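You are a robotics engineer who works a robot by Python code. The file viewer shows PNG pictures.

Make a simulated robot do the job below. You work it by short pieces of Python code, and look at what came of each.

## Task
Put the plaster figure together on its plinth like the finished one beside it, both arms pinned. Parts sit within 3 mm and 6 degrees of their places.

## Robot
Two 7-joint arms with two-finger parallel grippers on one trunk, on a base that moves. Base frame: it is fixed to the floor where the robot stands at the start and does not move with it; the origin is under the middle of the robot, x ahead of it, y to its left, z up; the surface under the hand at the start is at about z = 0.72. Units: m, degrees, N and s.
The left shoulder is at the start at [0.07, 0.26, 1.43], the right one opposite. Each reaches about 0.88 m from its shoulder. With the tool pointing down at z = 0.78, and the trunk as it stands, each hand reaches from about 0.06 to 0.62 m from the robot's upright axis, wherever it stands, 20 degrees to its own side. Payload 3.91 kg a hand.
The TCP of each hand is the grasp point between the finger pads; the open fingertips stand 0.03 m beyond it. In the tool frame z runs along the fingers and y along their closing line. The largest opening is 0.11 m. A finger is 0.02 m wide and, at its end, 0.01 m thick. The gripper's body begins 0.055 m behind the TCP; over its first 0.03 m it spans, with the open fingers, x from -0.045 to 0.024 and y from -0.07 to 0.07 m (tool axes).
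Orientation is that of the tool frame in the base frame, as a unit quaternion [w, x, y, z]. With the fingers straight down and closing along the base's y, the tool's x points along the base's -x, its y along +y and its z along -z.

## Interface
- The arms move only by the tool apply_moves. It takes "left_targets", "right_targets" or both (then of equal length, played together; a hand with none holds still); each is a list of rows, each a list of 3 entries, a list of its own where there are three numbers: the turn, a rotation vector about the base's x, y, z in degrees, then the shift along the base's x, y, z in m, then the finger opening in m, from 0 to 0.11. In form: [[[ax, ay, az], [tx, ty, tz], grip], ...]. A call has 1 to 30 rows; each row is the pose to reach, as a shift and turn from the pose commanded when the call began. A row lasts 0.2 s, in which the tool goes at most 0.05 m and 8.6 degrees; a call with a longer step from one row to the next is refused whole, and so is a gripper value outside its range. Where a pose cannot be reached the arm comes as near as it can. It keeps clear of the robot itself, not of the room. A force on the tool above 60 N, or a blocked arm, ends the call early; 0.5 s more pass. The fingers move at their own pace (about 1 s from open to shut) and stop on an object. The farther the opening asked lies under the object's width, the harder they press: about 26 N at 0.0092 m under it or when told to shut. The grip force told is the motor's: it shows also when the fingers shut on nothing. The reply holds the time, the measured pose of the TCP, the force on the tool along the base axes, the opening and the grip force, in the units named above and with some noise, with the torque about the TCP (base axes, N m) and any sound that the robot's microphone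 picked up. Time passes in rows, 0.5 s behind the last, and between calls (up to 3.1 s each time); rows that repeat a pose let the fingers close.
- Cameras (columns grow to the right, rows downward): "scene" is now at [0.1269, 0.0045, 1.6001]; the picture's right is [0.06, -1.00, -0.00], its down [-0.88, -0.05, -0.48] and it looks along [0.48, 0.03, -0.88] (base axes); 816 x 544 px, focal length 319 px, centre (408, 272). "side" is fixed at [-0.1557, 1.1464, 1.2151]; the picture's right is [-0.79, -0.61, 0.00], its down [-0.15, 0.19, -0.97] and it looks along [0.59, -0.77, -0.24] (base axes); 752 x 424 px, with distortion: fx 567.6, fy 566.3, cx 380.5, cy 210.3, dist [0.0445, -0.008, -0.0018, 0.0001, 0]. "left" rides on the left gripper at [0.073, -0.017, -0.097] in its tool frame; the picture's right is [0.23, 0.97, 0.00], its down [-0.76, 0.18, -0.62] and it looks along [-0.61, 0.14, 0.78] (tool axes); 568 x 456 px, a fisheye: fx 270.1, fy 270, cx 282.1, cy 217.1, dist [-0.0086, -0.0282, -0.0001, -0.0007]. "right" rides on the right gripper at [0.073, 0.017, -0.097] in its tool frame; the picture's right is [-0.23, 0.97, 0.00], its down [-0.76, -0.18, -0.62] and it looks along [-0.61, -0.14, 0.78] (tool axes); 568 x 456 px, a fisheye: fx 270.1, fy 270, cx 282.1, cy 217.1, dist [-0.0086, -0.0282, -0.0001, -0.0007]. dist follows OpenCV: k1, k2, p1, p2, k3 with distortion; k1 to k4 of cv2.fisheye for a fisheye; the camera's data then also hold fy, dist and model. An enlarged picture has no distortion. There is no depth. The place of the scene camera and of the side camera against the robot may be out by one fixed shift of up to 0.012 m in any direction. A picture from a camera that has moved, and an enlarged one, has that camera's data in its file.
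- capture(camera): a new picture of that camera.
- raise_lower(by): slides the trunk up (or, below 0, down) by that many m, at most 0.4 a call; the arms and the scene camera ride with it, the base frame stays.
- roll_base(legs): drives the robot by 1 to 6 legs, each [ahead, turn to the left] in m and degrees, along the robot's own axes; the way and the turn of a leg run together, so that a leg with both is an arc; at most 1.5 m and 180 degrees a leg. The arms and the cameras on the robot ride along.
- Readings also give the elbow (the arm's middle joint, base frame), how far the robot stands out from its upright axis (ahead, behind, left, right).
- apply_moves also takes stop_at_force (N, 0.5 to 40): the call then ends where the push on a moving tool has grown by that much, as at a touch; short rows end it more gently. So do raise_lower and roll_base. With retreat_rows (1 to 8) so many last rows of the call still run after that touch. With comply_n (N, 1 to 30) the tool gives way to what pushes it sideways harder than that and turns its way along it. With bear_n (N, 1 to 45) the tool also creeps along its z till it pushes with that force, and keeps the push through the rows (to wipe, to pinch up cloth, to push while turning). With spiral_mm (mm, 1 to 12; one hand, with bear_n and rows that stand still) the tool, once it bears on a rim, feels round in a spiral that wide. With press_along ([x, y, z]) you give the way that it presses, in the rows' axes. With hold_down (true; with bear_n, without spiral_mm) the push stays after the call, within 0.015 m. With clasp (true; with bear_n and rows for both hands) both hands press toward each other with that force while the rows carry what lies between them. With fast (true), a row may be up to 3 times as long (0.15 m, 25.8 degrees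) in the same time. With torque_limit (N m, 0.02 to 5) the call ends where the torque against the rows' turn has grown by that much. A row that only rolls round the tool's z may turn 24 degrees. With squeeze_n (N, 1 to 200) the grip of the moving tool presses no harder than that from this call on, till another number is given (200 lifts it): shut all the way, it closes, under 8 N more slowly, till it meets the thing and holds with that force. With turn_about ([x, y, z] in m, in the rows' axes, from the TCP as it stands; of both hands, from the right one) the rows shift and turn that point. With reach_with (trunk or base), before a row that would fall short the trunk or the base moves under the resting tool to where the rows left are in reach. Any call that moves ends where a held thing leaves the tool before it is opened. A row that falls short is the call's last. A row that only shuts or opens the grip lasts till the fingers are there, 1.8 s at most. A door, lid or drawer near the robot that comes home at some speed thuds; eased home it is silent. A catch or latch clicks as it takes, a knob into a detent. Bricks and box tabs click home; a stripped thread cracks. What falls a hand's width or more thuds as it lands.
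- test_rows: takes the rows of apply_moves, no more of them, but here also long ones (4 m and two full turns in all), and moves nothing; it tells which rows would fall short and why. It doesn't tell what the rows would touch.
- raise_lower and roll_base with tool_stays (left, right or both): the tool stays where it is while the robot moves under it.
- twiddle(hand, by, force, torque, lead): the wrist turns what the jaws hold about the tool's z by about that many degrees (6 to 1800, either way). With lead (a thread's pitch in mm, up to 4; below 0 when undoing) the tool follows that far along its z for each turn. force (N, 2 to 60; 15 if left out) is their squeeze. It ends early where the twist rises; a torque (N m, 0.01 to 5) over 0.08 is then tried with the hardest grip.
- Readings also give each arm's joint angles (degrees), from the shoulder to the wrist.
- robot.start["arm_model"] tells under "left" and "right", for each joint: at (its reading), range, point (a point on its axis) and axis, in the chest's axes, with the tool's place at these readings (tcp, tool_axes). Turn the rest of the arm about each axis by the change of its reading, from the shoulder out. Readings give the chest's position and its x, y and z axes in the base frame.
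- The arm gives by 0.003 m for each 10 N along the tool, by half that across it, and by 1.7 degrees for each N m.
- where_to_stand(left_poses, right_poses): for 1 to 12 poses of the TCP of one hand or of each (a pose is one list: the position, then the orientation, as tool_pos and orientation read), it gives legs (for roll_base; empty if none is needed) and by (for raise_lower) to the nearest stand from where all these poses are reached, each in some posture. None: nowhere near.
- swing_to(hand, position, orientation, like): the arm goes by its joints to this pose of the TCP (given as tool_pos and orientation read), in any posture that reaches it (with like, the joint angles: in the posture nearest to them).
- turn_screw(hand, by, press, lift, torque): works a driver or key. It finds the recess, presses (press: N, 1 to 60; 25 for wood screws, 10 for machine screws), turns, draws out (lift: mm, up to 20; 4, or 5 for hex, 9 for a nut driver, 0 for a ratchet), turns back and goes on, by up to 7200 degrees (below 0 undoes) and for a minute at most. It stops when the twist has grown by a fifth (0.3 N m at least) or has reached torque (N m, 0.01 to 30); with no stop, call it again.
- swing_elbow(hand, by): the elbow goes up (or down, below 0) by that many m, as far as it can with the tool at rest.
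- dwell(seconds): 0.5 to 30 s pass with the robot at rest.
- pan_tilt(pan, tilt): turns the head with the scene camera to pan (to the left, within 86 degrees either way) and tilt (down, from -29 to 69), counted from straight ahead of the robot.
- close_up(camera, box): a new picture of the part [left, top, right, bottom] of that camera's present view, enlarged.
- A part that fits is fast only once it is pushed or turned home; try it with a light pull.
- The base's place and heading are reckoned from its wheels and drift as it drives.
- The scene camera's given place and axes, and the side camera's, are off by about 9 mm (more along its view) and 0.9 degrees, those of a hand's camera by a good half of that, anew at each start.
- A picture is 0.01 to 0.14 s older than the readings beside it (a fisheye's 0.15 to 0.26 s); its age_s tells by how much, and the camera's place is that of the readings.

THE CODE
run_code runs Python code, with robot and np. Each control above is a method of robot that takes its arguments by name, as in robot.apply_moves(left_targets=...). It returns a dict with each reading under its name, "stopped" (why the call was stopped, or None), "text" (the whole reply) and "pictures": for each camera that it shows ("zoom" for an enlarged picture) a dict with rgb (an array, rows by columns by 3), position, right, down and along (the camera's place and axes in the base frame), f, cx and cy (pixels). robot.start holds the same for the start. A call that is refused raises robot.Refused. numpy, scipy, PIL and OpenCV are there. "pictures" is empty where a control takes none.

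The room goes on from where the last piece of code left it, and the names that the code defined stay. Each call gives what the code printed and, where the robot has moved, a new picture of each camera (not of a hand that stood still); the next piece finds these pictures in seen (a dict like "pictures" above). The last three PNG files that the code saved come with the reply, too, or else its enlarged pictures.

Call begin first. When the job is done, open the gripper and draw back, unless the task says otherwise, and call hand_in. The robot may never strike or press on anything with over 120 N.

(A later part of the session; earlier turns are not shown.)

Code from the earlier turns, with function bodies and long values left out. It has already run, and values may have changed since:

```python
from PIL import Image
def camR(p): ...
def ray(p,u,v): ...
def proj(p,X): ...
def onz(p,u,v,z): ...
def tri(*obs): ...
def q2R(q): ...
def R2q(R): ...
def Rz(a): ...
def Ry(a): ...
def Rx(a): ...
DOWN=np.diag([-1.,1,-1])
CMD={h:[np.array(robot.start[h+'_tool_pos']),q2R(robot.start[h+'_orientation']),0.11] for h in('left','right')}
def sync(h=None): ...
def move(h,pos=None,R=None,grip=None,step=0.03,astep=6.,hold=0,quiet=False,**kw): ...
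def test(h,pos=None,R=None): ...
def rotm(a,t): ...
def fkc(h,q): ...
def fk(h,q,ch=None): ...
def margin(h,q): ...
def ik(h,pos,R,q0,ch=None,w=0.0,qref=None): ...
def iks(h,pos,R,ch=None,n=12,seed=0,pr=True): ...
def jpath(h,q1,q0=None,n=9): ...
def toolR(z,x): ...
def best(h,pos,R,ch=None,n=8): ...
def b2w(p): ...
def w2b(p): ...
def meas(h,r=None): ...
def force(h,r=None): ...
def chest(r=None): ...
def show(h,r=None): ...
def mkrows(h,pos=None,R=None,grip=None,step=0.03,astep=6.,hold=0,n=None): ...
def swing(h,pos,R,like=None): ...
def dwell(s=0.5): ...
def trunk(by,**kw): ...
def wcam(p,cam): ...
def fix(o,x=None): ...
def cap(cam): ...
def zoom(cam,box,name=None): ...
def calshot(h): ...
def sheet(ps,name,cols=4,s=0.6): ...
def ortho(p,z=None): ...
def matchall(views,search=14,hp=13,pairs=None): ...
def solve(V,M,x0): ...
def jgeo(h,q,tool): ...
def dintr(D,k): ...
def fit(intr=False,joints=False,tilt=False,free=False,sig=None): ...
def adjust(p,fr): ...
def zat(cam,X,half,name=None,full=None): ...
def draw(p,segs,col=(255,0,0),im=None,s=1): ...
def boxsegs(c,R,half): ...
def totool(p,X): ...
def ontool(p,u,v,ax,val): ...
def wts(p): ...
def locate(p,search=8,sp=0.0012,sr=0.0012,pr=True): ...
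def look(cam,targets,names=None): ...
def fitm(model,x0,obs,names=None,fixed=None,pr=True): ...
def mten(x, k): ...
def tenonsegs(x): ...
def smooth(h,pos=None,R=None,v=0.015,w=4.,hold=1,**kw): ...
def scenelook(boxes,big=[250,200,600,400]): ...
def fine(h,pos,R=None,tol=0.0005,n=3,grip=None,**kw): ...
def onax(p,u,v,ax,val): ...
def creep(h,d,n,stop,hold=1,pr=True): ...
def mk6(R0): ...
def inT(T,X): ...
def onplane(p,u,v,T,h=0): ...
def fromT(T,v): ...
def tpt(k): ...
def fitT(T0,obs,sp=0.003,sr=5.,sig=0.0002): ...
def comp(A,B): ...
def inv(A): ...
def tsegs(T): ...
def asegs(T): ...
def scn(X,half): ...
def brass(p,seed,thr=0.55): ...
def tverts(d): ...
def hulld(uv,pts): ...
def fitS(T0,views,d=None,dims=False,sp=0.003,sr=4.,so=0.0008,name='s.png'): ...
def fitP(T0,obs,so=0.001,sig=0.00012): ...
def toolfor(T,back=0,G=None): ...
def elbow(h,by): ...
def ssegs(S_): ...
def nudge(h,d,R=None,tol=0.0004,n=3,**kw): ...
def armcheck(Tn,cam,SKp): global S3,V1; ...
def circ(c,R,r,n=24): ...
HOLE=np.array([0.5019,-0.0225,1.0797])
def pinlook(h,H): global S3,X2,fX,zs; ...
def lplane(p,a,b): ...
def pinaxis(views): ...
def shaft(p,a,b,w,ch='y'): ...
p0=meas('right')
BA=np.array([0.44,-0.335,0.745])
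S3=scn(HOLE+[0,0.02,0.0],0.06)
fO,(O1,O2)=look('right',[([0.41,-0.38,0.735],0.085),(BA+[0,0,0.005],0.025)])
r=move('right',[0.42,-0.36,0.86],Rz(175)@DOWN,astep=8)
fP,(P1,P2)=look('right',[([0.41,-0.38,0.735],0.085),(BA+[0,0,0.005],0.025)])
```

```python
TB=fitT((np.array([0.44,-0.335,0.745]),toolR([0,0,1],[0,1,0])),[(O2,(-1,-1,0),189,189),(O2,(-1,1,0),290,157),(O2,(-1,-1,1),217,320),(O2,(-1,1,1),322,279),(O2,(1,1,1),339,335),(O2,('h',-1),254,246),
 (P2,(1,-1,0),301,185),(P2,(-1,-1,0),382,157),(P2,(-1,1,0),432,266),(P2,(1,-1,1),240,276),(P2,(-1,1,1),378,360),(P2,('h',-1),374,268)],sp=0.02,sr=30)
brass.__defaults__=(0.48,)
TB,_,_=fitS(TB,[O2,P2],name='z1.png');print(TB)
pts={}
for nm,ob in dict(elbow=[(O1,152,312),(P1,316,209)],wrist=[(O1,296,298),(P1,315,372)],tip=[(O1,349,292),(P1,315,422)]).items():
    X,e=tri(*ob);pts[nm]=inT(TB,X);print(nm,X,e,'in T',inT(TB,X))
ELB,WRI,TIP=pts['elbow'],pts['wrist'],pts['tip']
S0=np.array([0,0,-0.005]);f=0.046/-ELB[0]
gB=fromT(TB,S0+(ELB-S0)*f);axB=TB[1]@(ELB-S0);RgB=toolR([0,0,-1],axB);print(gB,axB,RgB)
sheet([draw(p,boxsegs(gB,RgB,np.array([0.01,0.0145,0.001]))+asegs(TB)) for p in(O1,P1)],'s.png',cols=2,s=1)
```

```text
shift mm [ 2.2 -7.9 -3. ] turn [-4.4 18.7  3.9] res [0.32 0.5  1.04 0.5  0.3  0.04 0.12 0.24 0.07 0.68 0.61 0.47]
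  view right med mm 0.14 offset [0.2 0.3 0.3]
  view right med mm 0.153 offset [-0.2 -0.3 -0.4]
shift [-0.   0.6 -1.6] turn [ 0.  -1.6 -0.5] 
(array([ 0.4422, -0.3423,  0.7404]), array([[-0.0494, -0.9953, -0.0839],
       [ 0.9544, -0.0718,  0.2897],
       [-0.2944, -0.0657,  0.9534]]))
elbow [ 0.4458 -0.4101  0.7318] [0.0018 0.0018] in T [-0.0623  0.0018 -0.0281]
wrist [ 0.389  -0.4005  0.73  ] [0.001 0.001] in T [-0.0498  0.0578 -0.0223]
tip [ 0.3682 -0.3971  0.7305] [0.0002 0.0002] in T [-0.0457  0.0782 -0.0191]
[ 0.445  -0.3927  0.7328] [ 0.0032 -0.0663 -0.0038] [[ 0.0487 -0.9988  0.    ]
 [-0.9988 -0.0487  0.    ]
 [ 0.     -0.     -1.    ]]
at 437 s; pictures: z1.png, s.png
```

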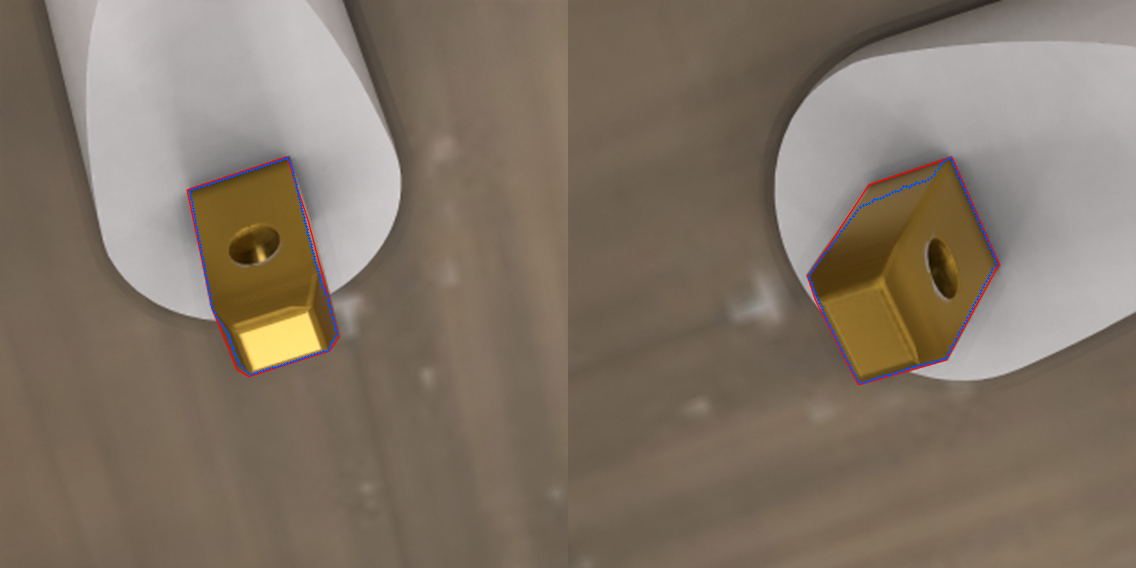

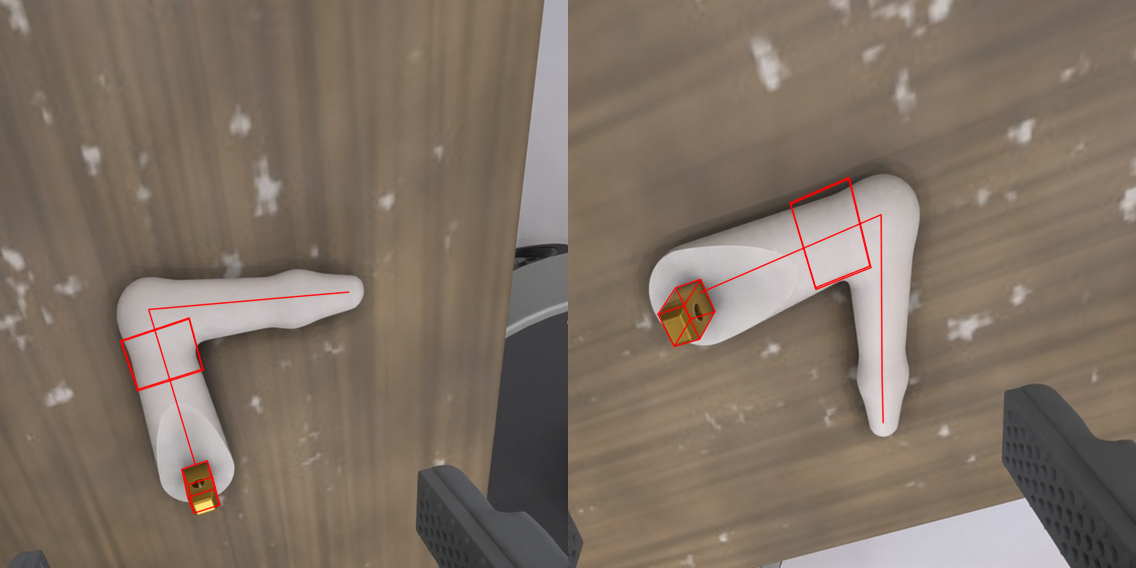

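```python
RgB=toolR(-TB[1][:,2],-TB[1][:,0]);GC={'right':np.array([-0.001,0.0008,0]),'left':np.array([-0.0012,0.0004,0])}
pB=fromT(TB,[0,0,0.031])-RgB@GC['right'];print(pB,RgB,best('right',pB,RgB))
sync()
r=move('right',pB-0.07*RgB[:,2],RgB,grip=0.035,astep=8)
r=move('right',pB-0.03*RgB[:,2],RgB,step=0.01)
fine('right',pB-0.03*RgB[:,2],RgB,n=2)
fO,(O3,)=look('right',[(fromT(TB,[0,0,0.01]),0.025)])
TB2,_,_=fitS(TB,[O3],sr=0.7,sp=0.001,so=1e-5,name='z1.png');print(fO['fr'])
```

```text
[ 0.4404 -0.3343  0.7703] [[ 0.0494 -0.9953  0.0839]
 [-0.9544 -0.0718 -0.2897]
 [ 0.2944 -0.0657 -0.9534]] (18, [2.0, 17.0, -13.0, 99.0, -1.0, -97.0, -77.0])
right t 440.1 pos [ 0.4342 -0.3138  0.8376] x [ 0.047 -0.955  0.294] z [ 0.084 -0.289 -0.954] F [ 1.3 -0.3 -0.5] T [-0.02 -0.01 -0.01] open 0.0347 gf 0.1 J [  76.   34. -118.  106.  -74.  -30.   74.] stop None
right t 441.2 pos [ 0.438  -0.3266  0.7996] x [ 0.053 -0.954  0.296] z [ 0.083 -0.291 -0.953] F [ 0.7 -0.7 -0.2] T [ 0.03 -0.03  0.04] open 0.0347 gf 0.0 J [  72.   35. -118.   99.  -68.  -32.   66.] stop None
right t 443.9 pos [ 0.4379 -0.3253  0.7984] x [ 0.043 -0.954  0.296] z [ 0.092 -0.291 -0.952] F [-0.1 -0.   0.5] T [-0.03  0.   -0.01] open 0.0347 gf 0.1 J [  71.   35. -118.   99.  -68.  -33.   67.] stop None
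locate right 11 corr [ 0.6  0.2  0.1 -0.2  0.4 -1. ] med mm 0.07
  view right med mm 0.169 offset [ 0.  0. -0.]
shift [ 0.2  0.5 -0.5] turn [-0.6 -0.1 -0.1] 
[ 0.0006  0.0002  0.0001 -0.0002  0.0004 -0.001 ]
at 444 s; pictures: scene, right, side, z1.png
```

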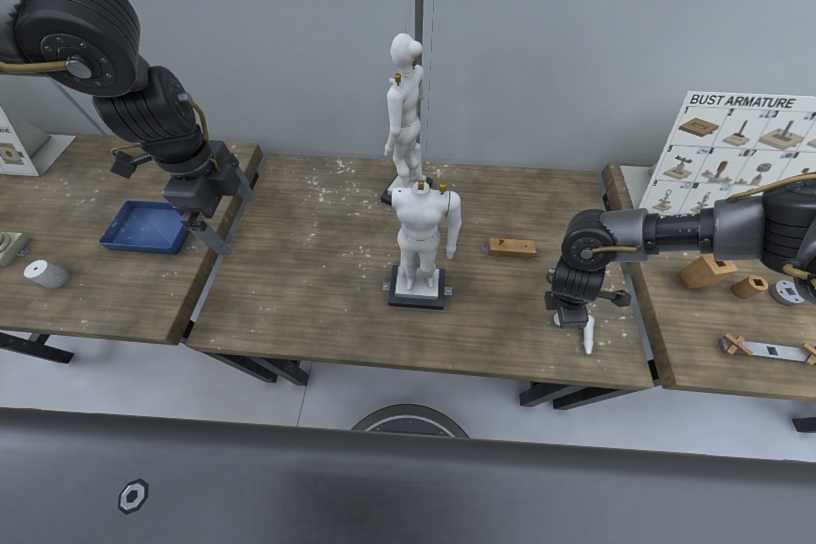

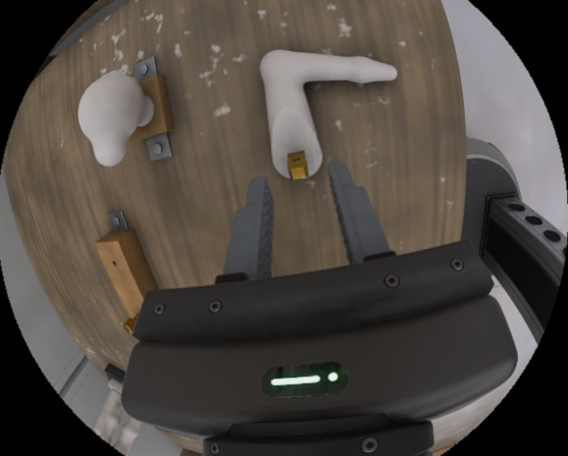

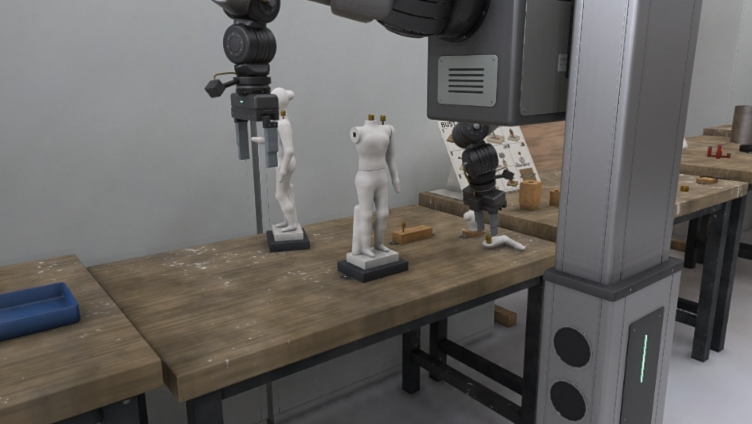

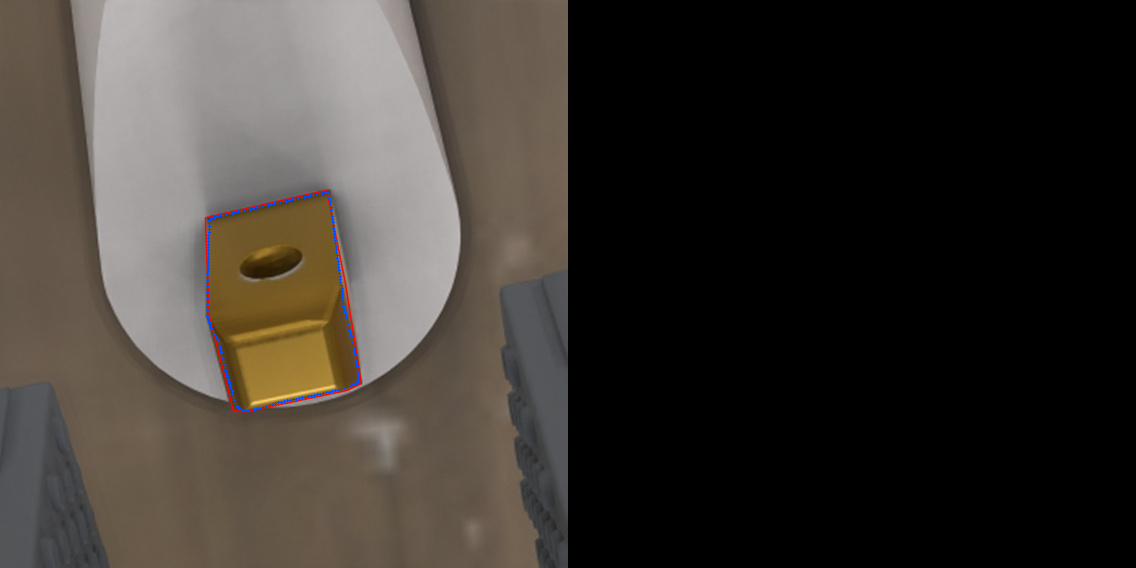

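```python
pB2=pB+[-0.0003,0.0003,0]
r=move('right',pB2,RgB,grip=0.024,step=0.005,stop_at_force=3)
fine('right',pB2,RgB,n=2,stop_at_force=3)
r=move('right',grip=0.016)
r=move('right',grip=0.0,hold=3)
pg=meas('right')
r=move('right',CMD['right'][0]+[0,0,0.04],step=0.005,hold=2)
dwell(1.0);show('right')
tp,tR=meas('right');G0=comp(inv(pg),TB);print(G0)
fO,(O4,O5)=look('right',[(tp+tR@[0.03,0.02,0.04],0.08),(tp+tR@[0,0,0.025],0.025)])
O4n=fix(dict(O4));O5n=fix(dict(O5));T1=comp((tp,tR),G0)
sheet([draw(O4n,asegs(T1)),draw(O5n,asegs(T1))],'s.png',cols=2,s=1)
```

```text
right t 445.6 pos [ 0.4386 -0.334   0.7715] x [ 0.042 -0.954  0.296] z [ 0.089 -0.291 -0.952] F [-0.2  0.6  0.2] T [ 0.    0.03 -0.01] open 0.0235 gf 0.1 J [  69.   34. -120.   94.  -63.  -33.   62.] stop None
right t 448.4 pos [ 0.4404 -0.3344  0.77  ] x [ 0.054 -0.956  0.287] z [ 0.085 -0.282 -0.956] F [0.4 0.9 0. ] T [ 0.01  0.04 -0.03] open 0.0235 gf 0.2 J [  69.   35. -120.   94.  -62.  -32.   61.] stop None
right t 448.9 pos [ 0.4406 -0.3344  0.7699] x [ 0.054 -0.956  0.287] z [ 0.085 -0.282 -0.956] F [ 0.8 -0.3  0.2] T [-0.03  0.   -0.01] open 0.0157 gf 0.0 J [  69.   35. -120.   94.  -62.  -32.   61.] stop None
right t 450.1 pos [ 0.4406 -0.3344  0.7699] x [ 0.053 -0.956  0.288] z [ 0.082 -0.283 -0.956] F [-1.  -0.1  1. ] T [-0.    0.04 -0.01] open 0.0117 gf 26.1 J [  69.   35. -120.   94.  -62.  -32.   61.] stop None
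right t 452.2 pos [ 0.4411 -0.3348  0.811 ] x [ 0.055 -0.957  0.286] z [ 0.083 -0.281 -0.956] F [ 0.8  0.5 -1.3] T [0.03 0.01 0.  ] open 0.0117 gf 25.7 J [  73.   37. -118.  101.  -68.  -31.   66.] stop None
right t 453.2 pos [ 0.4411 -0.3347  0.8109] x [ 0.055 -0.957  0.286] z [ 0.083 -0.281 -0.956] F [-1.1  0.2 -1.3] T [ 0.05 -0.03 -0.03] open 0.0117 gf 26.3 J [  73.   37. -118.  101.  -68.  -31.   66.] stop None
(array([-0.0008,  0.0009,  0.0306]), array([[-1.    , -0.0033, -0.0073],
       [-0.0033,  1.    ,  0.0013],
       [ 0.0073,  0.0014, -1.    ]]))
locate right 11 corr [ 1.1 -0.5  0.8 -0.3  0.  -0.7] med mm 0.05
at 453 s; pictures: scene, right, side, s.png
```

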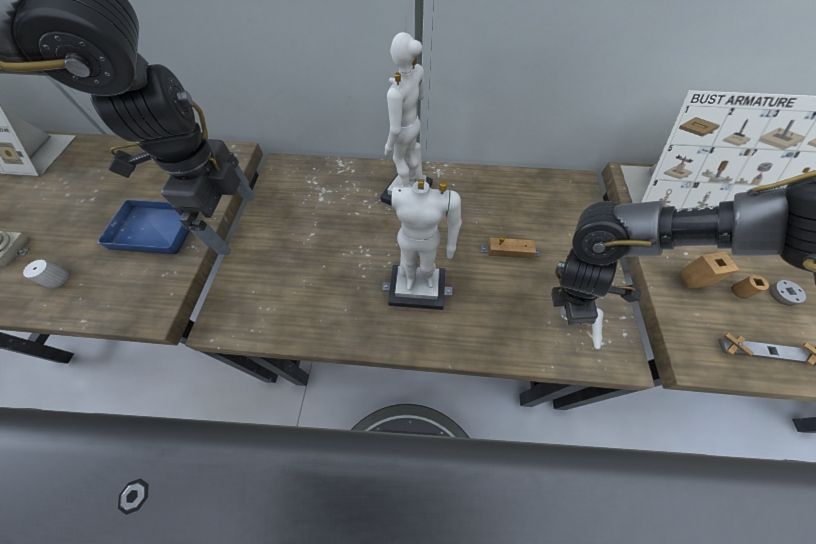

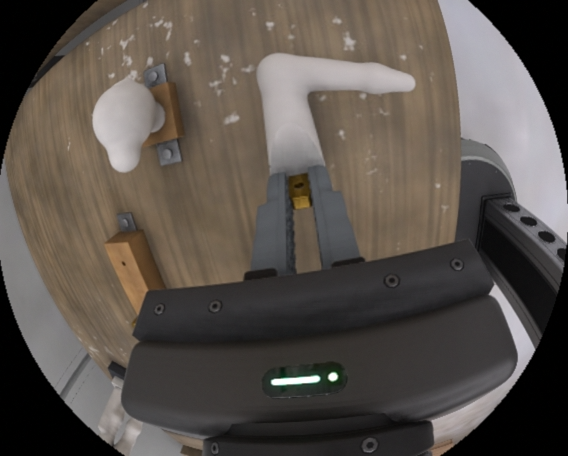

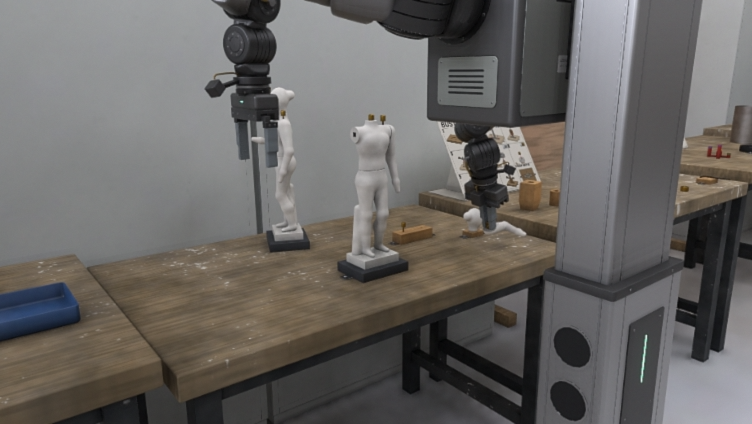

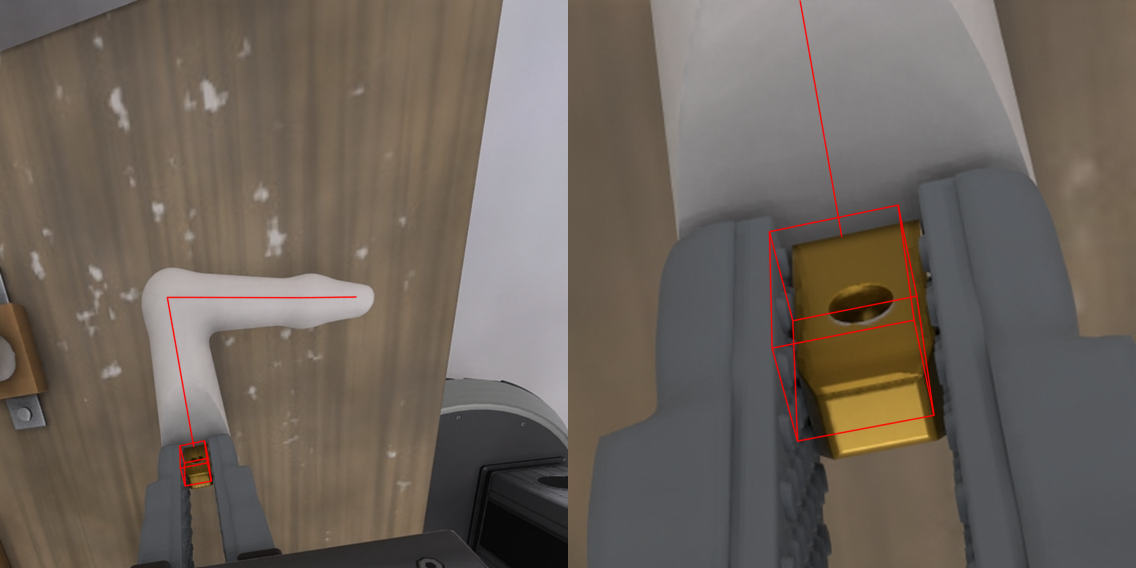

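```python
T1=fitT(T1,[(O5n,(-1,-1,0),222,248),(O5n,(-1,1,0),350,222),(O5n,('h',-1),293,303),(O5n,('t',-1,-1),251,400),(O5n,('t',-1,1),355,377),(O5n,('t',1,-1),268,458),(O5n,('t',1,1),369,435),(O4n,TIP,359,298,0.0007)],sp=0.0015,sr=1.5)
GB=comp(inv((tp,tR)),T1);print(GB)
r=smooth('right',[0.43,-0.34,0.93],v=0.025)
r=trunk(0.12)
Th=(np.array([0.36,0.0,1.20]),toolR([0,-1,0],[0,0,1]))
HRr=comp(Th,inv(GB));GL2=(np.array([-0.0225,0.0,-0.0315]),np.eye(3));HLl=comp(Th,GL2)
print(best('right',*HRr),best('left',*HLl))
test('right',[0.39,-0.27,1.18],HRr[1]);test('left',HLl[0]+[0,0.14,0],HLl[1])
```

```text
shift mm [-1.6  1.9 -1.8] turn [0.1 0.7 0.8] res [0.26 0.3  0.15 0.45 0.32 0.36 0.59 0.16]
(array([-0.0033,  0.0024,  0.0317]), array([[-0.9998,  0.0106, -0.0188],
       [ 0.0106,  0.9999, -0.0004],
       [ 0.0188, -0.0006, -0.9998]]))
right t 455.4 pos [ 0.4301 -0.3411  0.9294] x [ 0.05  -0.955  0.293] z [ 0.083 -0.288 -0.954] F [ 0.3  0.2 -1.7] T [0.06 0.02 0.01] open 0.0117 gf 26.1 J [  94.   39. -125.  121.  -77.  -21.   81.] stop None
chest [0.0017 0.0008 1.4241] None
(17, [23.0, 42.0, -47.0, 127.0, -29.0, 11.0, 49.0]) (21, [36.0, 43.0, -68.0, 123.0, -17.0, 13.0, -132.0])
every row is in reach
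left hand would fall short: row 7, 8, 9, 10, 11, 12, 13, 14, 15, 16, 17, 18, 19, 20, 21 (row 7: joint 3, 4 at its end (1 is at the shoulder); short by 0.008 m and 7.0 degrees; another posture of the arm reaches the last pose; with reach_with the robot looks for a place from which the rows are in reach)
at 458 s; pictures: scene, right, left, side
```

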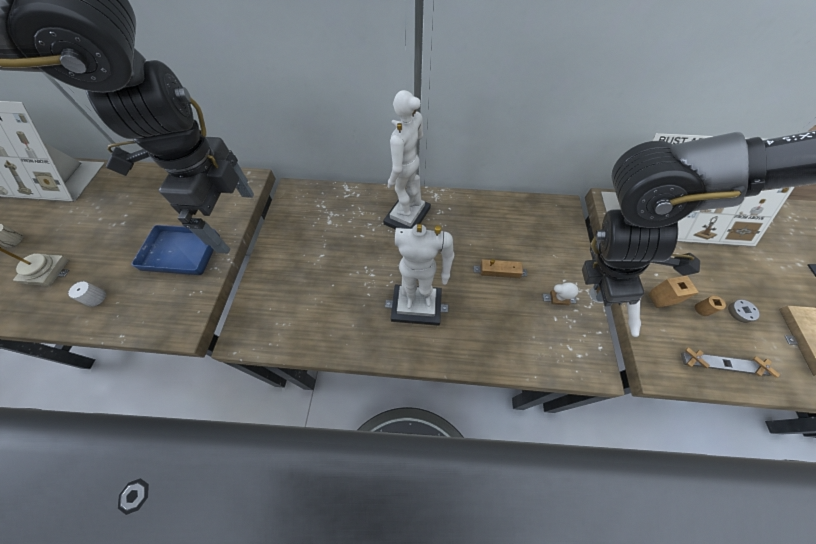

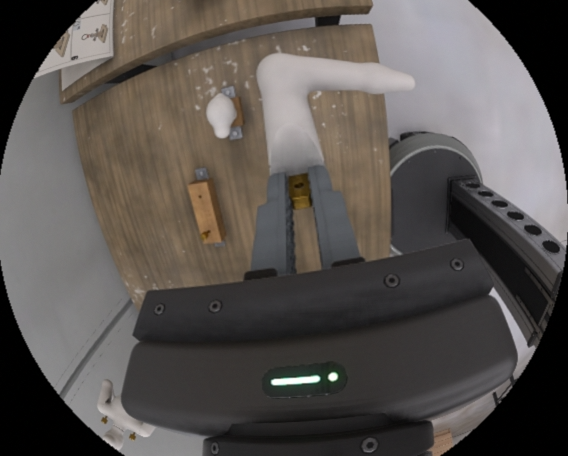

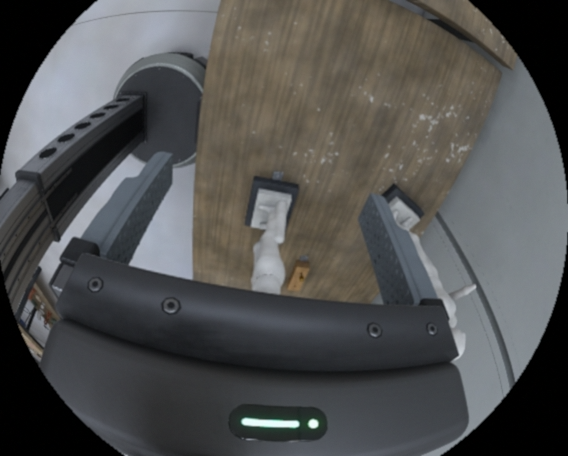

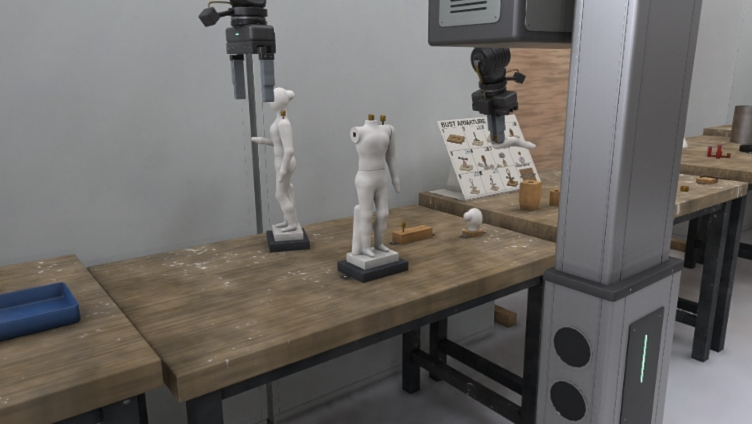

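```python
Th=(np.array([0.37,0.0,1.18]),toolR([0,-1,0],[0,0,1]))
HRr=comp(Th,inv(GB));HLl=comp(Th,GL2)
sync()
r=move('left',[0.45,0.30,1.16],Rz(-180)@DOWN,astep=8,grip=0.06)
r=move('left',[0.44,0.26,1.16],Rz(-265)@DOWN,astep=8)
test('left',HLl[0]+[0.02,0.15,0],HLl[1])
r=move('left',HLl[0]+[0.02,0.15,0],HLl[1],astep=8)
r=smooth('right',[0.39,-0.27,1.17],HRr[1],v=0.025,w=6)
test('right',*HRr)
r=smooth('right',*HRr,v=0.025)
dwell(1.0);sync()
Tn=comp(meas('right'),GB)
fR,(R1,R2)=look('left',[(fromT(Tn,[-0.04,0.02,-0.01]),0.08),(fromT(Tn,[-0.015,0,-0.005]),0.04)])
S3=scn(fromT(Tn,[-0.02,0.02,0]),0.06)
sheet([draw(R1,asegs(Tn)),draw(R2,asegs(Tn))],'s.png',cols=2,s=1);Image.fromarray(draw(S3,asegs(Tn))).save('z1.png')
```

```text
left t 460.9 pos [0.45   0.3002 1.1613] x [ 1.    -0.001  0.   ] z [ 0.  0. -1.] F [0.4 0.8 0.5] T [-0.01  0.03  0.01] open 0.0598 gf 0.1 J [ 111.   40. -122.  120.  -66.    5.  -15.] stop None
left t 463.7 pos [0.4389 0.2592 1.1604] x [ 0.085 -0.996  0.001] z [ 0.002 -0.001 -1.   ] F [ 0.1  0.  -0.9] T [ 0.   -0.01 -0.02] open 0.0598 gf 0.0 J [ 112.   34. -123.  123.  -64.    4.  -92.] stop None
every row is in reach
left t 466.5 pos [0.3887 0.1813 1.1573] x [-0.003  0.001  1.   ] z [ 0.002 -1.     0.001] F [-0.2 -0.3 -0.2] T [ 0.02 -0.   -0.03] open 0.0598 gf 0.1 J [  67.   61. -114.  113.   14.   40. -126.] stop None
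right t 472.5 pos [ 0.3895 -0.271   1.17  ] x [-0.016  0.021 -1.   ] z [0.002 1.    0.021] F [-0.1  0.7 -0.5] T [-0.02 -0.01  0.01] open 0.0117 gf 25.9 J [  65.   75. -111.  110.   14.   55.   56.] stop None
every row is in reach
right t 475.8 pos [ 0.3718 -0.0318  1.1768] x [-0.018  0.023 -1.   ] z [0.002 1.    0.023] F [ 0.4 -0.7 -1. ] T [-0.04 -0.    0.01] open 0.0117 gf 26.2 J [  62.   47. -110.  123.   16.   15.   53.] stop None
locate: few 0
locate scene 87 corr [ 0.3  0.1  0.2 -0.   0.1 -0. ] med mm 0.09
at 477 s; pictures: scene, right, left, side, s.png, z1.png
```

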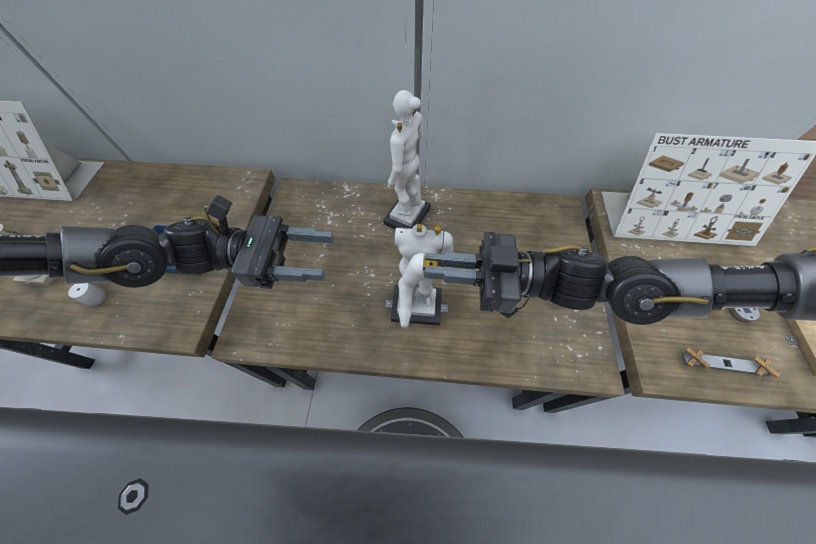

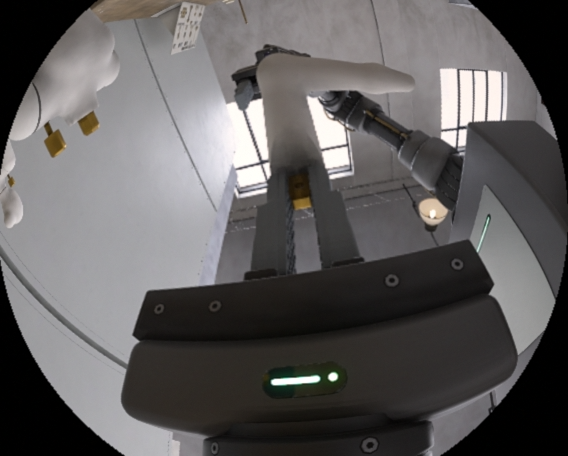

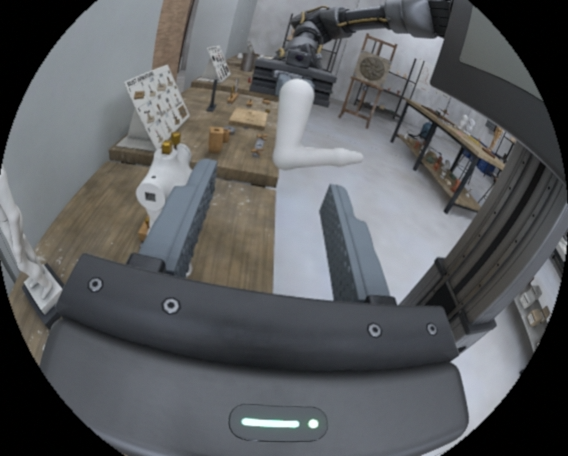

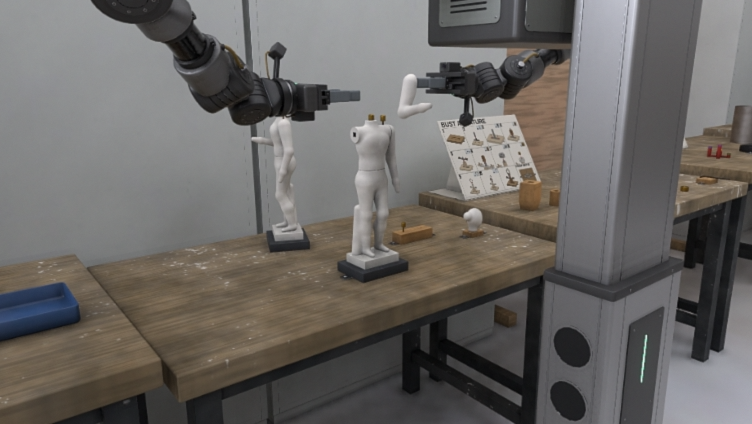

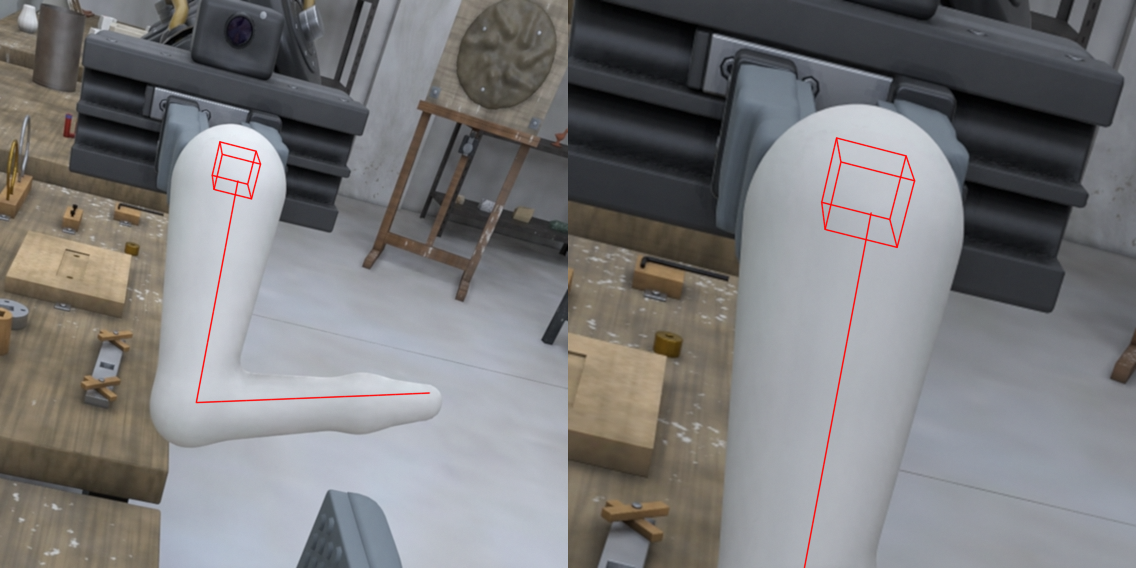

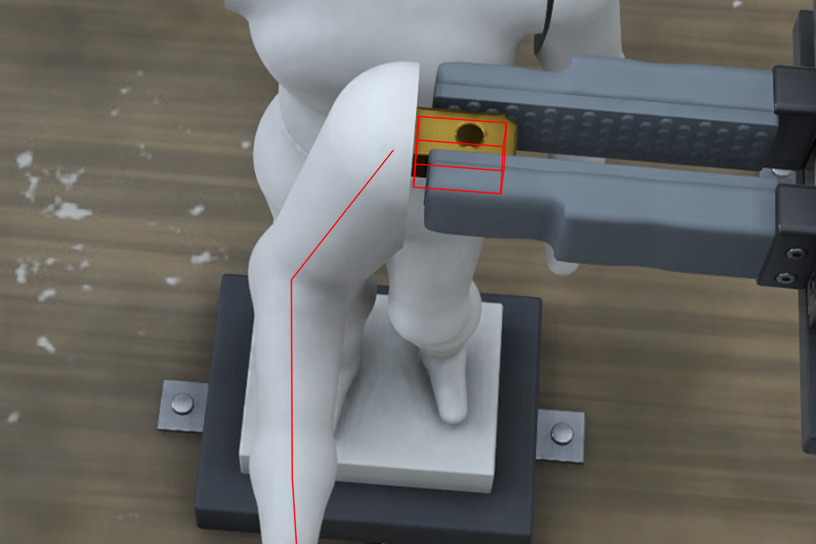

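```python
Tn=fitT(Tn,[(S3,(1,-1,0),418,107),(S3,(-1,1,0),413,176),(S3,('h',1),469,134),(R2,np.array([0,0,-0.002]),284,214,0.0004),(R1,ELB+[0,-0.001,0],190,405,0.0007),(R1,TIP,426,402,0.0007)],sp=0.003,sr=1.0)
GL2=(np.array([-0.0225,0.0,-0.0325])-GC['left'],Rz(0.5))
HLl=comp(Tn,GL2);print(HLl)
r=move('left',HLl[0]-0.05*HLl[1][:,2],HLl[1],step=0.02)
fine('left',HLl[0]-0.04*HLl[1][:,2],HLl[1],n=2)
r=move('left',HLl[0],HLl[1],step=0.005,stop_at_force=3)
r=move('left',grip=0.044)
dwell(0.7);show('left');show('right')
tp,tR=meas('left');print('left in T',inT(Tn,tp))
fR,(R2,)=look('left',[(tp+tR@[0,0,0.02],0.04)])
S3=scn(fromT(Tn,[-0.015,0,-0.01]),0.04)
Image.fromarray(R2['rgb']).save('z2.png');Image.fromarray(draw(S3,asegs(Tn))).save('z1.png')
```

```text
shift mm [ 3.   0.5 -1.2] turn [-0.4 -0.  -0.7] res [0.24 0.34 0.36 0.26 0.49 0.94]
(array([0.3726, 0.0325, 1.1582]), array([[ 0.0089, -0.9999, -0.0082],
       [-0.0029,  0.0082, -1.    ],
       [ 1.    ,  0.0089, -0.0029]]))
left t 478.6 pos [0.3728 0.0815 1.1582] x [ 0.01  -0.003  1.   ] z [-0.011 -1.    -0.003] F [0.2 0.4 0.3] T [-0.04 -0.01 -0.04] open 0.0598 gf 0.0 J [  64.   49. -111.  118.   13.   24. -127.] stop None
left t 481.6 pos [0.3715 0.0724 1.1577] x [ 0.008 -0.003  1.   ] z [-0.001 -1.    -0.003] F [-0.5 -0.3  0.7] T [-0.01 -0.   -0.01] open 0.0598 gf 0.1 J [  64.   48. -113.  119.   15.   22. -127.] stop None
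left t 483.8 pos [0.3742 0.0326 1.1582] x [ 0.01  -0.003  1.   ] z [-0.003 -1.    -0.003] F [ 0.3 -0.4 -0.2] T [-0.01  0.03  0.  ] open 0.0598 gf 0.0 J [  63.   42. -111.  118.   14.   16. -127.] stop None
left t 484.3 pos [0.3743 0.0327 1.1584] x [ 0.01  -0.003  1.   ] z [-0.003 -1.    -0.003] F [ 0.3 -0.5  0. ] T [0. 0. 0.] open 0.0439 gf 0.1 J [  63.   42. -111.  118.   14.   16. -127.] stop None
left t 485.0 pos [0.3743 0.0329 1.1582] x [ 0.01  -0.003  1.   ] z [-0.003 -1.    -0.003] F [0.9 0.2 0.4] T [-0.05  0.01  0.02] open 0.0439 gf 0.1 J [  63.   42. -111.  118.   14.   16. -127.] stop None
right t 485.0 pos [ 0.3717 -0.0322  1.1767] x [-0.017  0.022 -1.   ] z [-0.001  1.     0.022] F [ 0.  -0.1 -0.9] T [-0.07 -0.01 -0.02] open 0.0117 gf 26.3 J [  63.   47. -110.  123.   16.   15.   53.] stop None
left in T [-0.0213 -0.0021 -0.0329]
locate: few 0
locate scene 54 corr [ 0.2  0.4  0.1 -0.3 -0.  -0.1] med mm 0.1
at 485 s; pictures: scene, left, side, z2.png, z1.png
```

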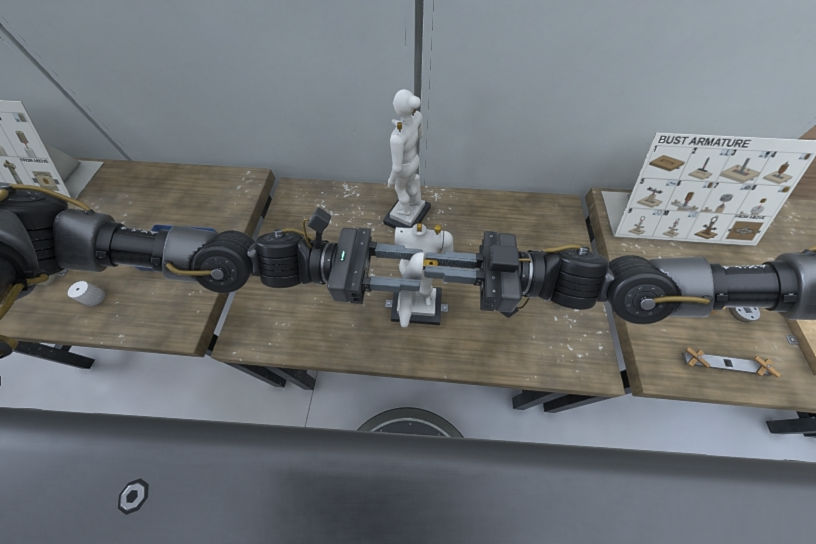

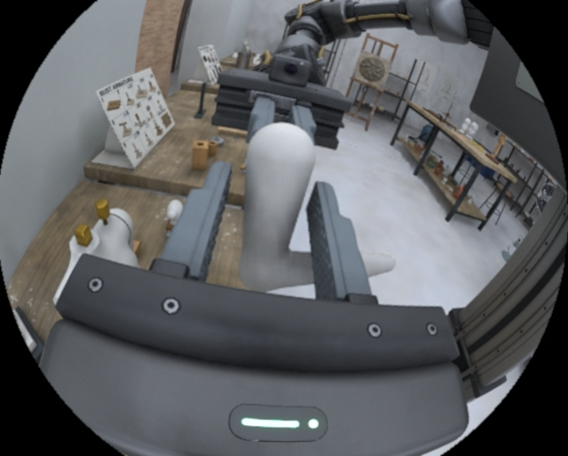

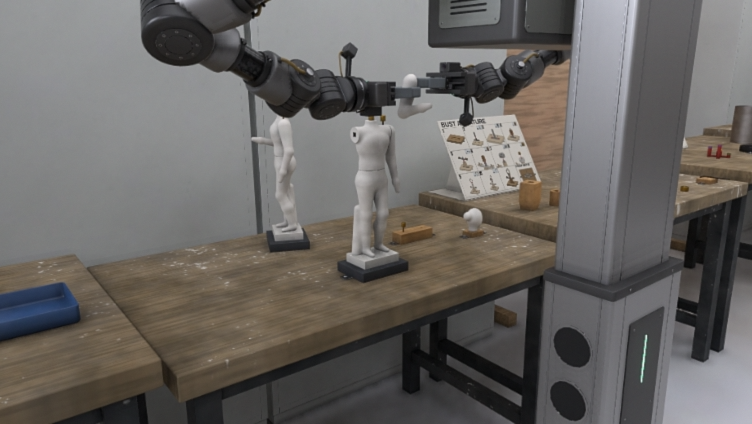

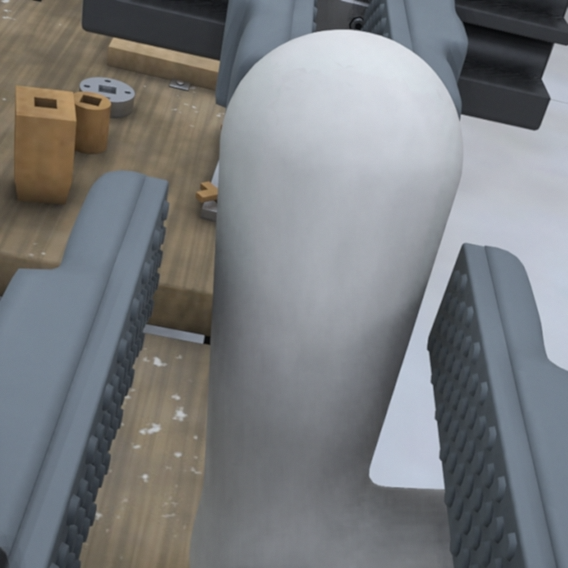

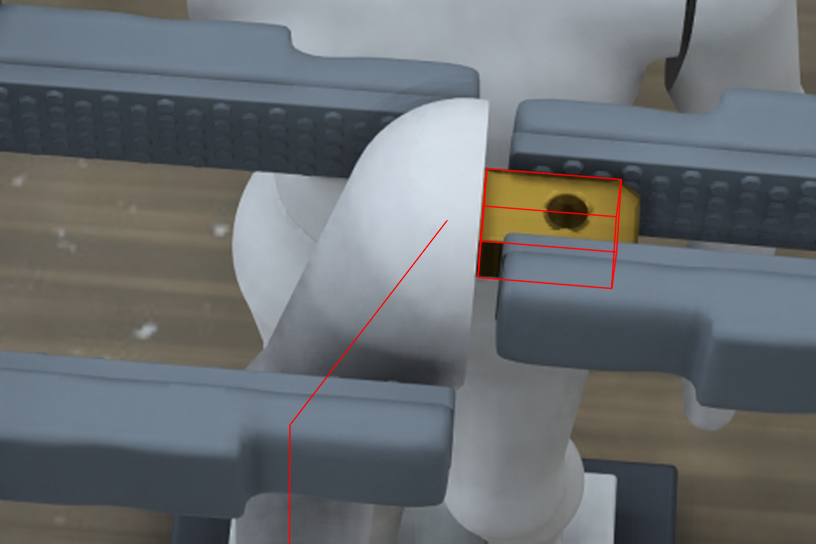

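```python
nudge('left',[-0.0016,0,-0.0005],n=2)
r=move('left',grip=0.032,hold=2);show('right')
r=move('left',grip=0.0,hold=3);dwell(0.6);show('left');show('right')
S3=scn(fromT(Tn,[-0.015,0,-0.01]),0.04)
Image.fromarray(draw(S3,asegs(Tn))).save('z1.png')
```

```text
left t 488.0 pos [0.3725 0.0339 1.1564] x [ 0.01  -0.004  1.   ] z [ 0.    -1.    -0.004] F [ 0.3  0.3 -1. ] T [ 0.01 -0.02  0.01] open 0.0439 gf 0.1 J [  63.   42. -111.  118.   14.   17. -127.] stop None
left t 489.0 pos [0.3723 0.0339 1.1563] x [ 0.009 -0.002  1.   ] z [-0.006 -1.    -0.002] F [-0.9  0.4 -0.3] T [ 0.02 -0.03 -0.05] open 0.0329 gf 2.9 J [  63.   42. -111.  118.   14.   17. -127.] stop None
right t 489.0 pos [ 0.3721 -0.0322  1.1766] x [-0.014  0.018 -1.   ] z [0.005 1.    0.018] F [ 1.5  0.2 -1.7] T [-0.08 -0.01 -0.03] open 0.0117 gf 26.1 J [  63.   47. -110.  123.   16.   15.   53.] stop None
left t 490.2 pos [0.3723 0.0339 1.1566] x [ 0.006 -0.004  1.   ] z [-0.006 -1.    -0.004] F [-1.2  0.4 -0.1] T [ 0.02 -0.07 -0.03] open 0.0322 gf 24.1 J [  63.   42. -111.  118.   14.   17. -127.] stop None
left t 490.8 pos [0.3723 0.0339 1.1566] x [ 0.004 -0.001  1.   ] z [-0.007 -1.    -0.001] F [-1.9  1.3  0.3] T [ 0.01 -0.09 -0.01] open 0.0322 gf 23.7 J [  63.   42. -111.  118.   14.   17. -127.] stop None
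right t 490.8 pos [ 0.3721 -0.0322  1.1768] x [-0.019  0.024 -1.   ] z [0.003 1.    0.024] F [1.4 0.1 0. ] T [-0.01  0.04 -0.1 ] open 0.0117 gf 25.4 J [  63.   47. -110.  123.   16.   15.   53.] stop None
locate scene 54 corr [ 0.1  0.7  0.  -0.5 -0.1 -0.2] med mm 0.1
at 491 s; pictures: scene, left, side, z1.png
```

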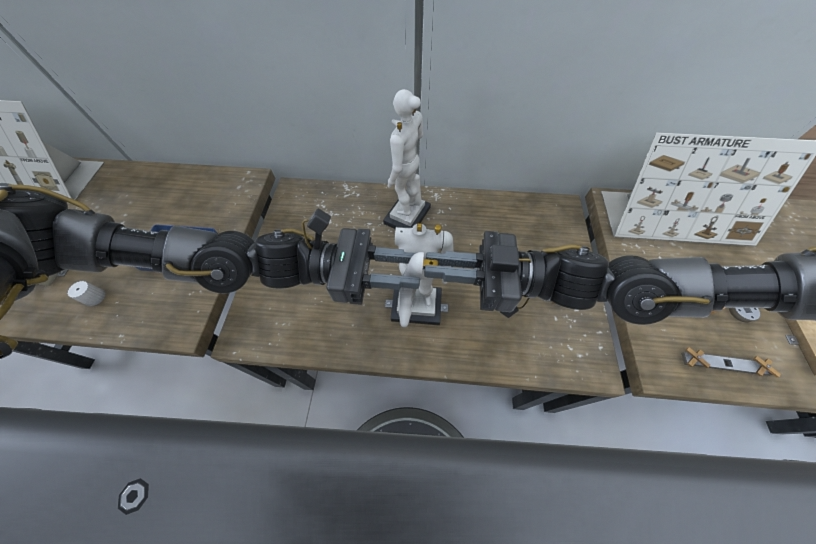

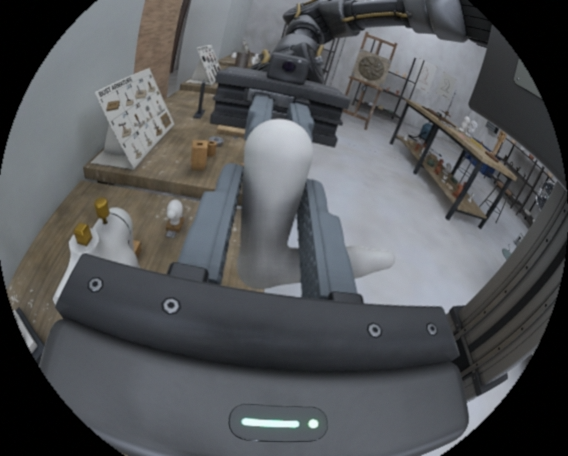

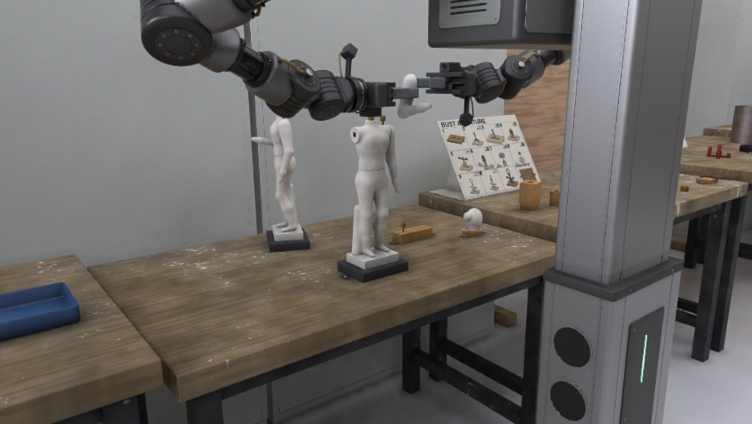

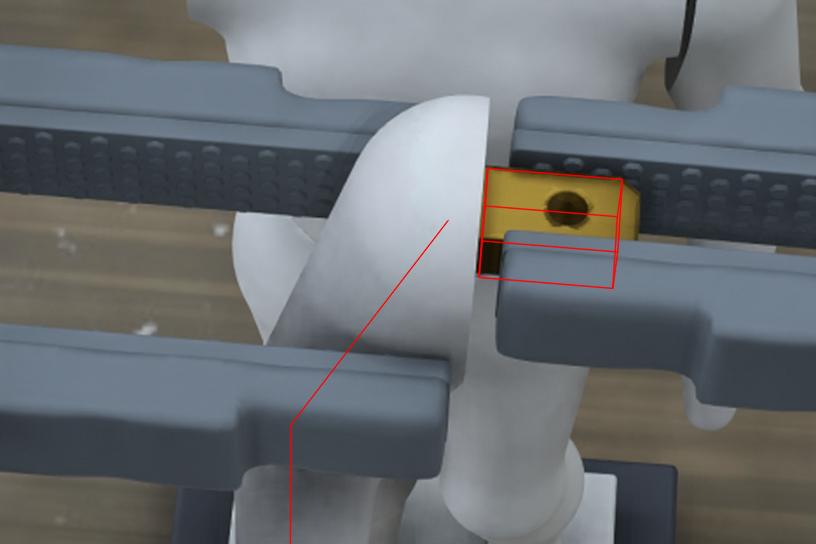

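```python
sync('right')
r=move('right',grip=0.04,hold=2)
pL,RL=CMD['right'][0].copy(),CMD['right'][1].copy()
r=move('right',pL-0.05*RL[:,2],step=0.01)
r=move('right',pL-0.05*RL[:,2]+[-0.03,0,0.0],grip=0.09,step=0.02);dwell(1.0);show('left')
fU,(U1,)=look('right',[(fromT(Tn,[0,0,0.01]),0.025)])
S3=scn(fromT(Tn,[0,0,0.005]),0.025);toolL1=meas('left')
brass.__defaults__=(0.3,)
Tn2,dd,_=fitS(Tn,[U1,S3]);print(Tn2)
GT=comp(inv(toolL1),Tn2);print(GT)
```

```text
right t 492.0 pos [ 0.3715 -0.0322  1.1766] x [-0.019  0.022 -1.   ] z [-0.005  1.     0.022] F [-0.   0.5 -0.3] T [ 0.04 -0.03 -0.02] open 0.0395 gf 0.0 J [  63.   47. -110.  123.   16.   15.   53.] stop None
right t 493.5 pos [ 0.3714 -0.0828  1.1738] x [-0.019  0.024 -1.   ] z [-0.007  1.     0.024] F [ 0.2 -0.3  0.2] T [0.   0.03 0.05] open 0.0395 gf 0.0 J [  63.   55. -111.  123.   15.   22.   53.] stop None
right t 494.4 pos [ 0.3421 -0.0822  1.1749] x [-0.014  0.021 -1.   ] z [0.004 1.    0.021] F [-0.9  0.6  0. ] T [ 0.03  0.02 -0.01] open 0.0896 gf 0.1 J [  62.   56. -113.  128.   16.   19.   48.] stop None
left t 495.4 pos [0.3725 0.0339 1.1566] x [ 0.006 -0.003  1.   ] z [-0.007 -1.    -0.003] F [ 0.4 -0.5  0.2] T [-0.01 -0.04  0.  ] open 0.0322 gf 24.0 J [  63.   42. -111.  118.   14.   17. -127.] stop None
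locate: few 0
locate scene 54 corr [ 0.1  0.3 -0.  -0.1  0.1 -0. ] med mm 0.1
  view right med mm 0.058 offset [-0.8 -0.3 -0.3]
  view scene med mm 0.053 offset [0.8 0.3 0.2]
shift [ 0.2 -0.2 -0.5] turn [ 0.4 -0.3 -0.2] 
(array([ 0.3726, -0.0002,  1.1789]), array([[ 0.0209, -0.9998, -0.0012],
       [-0.0074,  0.0011, -1.    ],
       [ 0.9998,  0.021 , -0.0074]]))
(array([ 0.0224, -0.0001,  0.034 ]), array([[ 0.9999,  0.0145, -0.0042],
       [-0.0145,  0.9999, -0.0058],
       [ 0.0041,  0.0059,  1.    ]]))
at 495 s; pictures: scene, right, left, side, s.png
```

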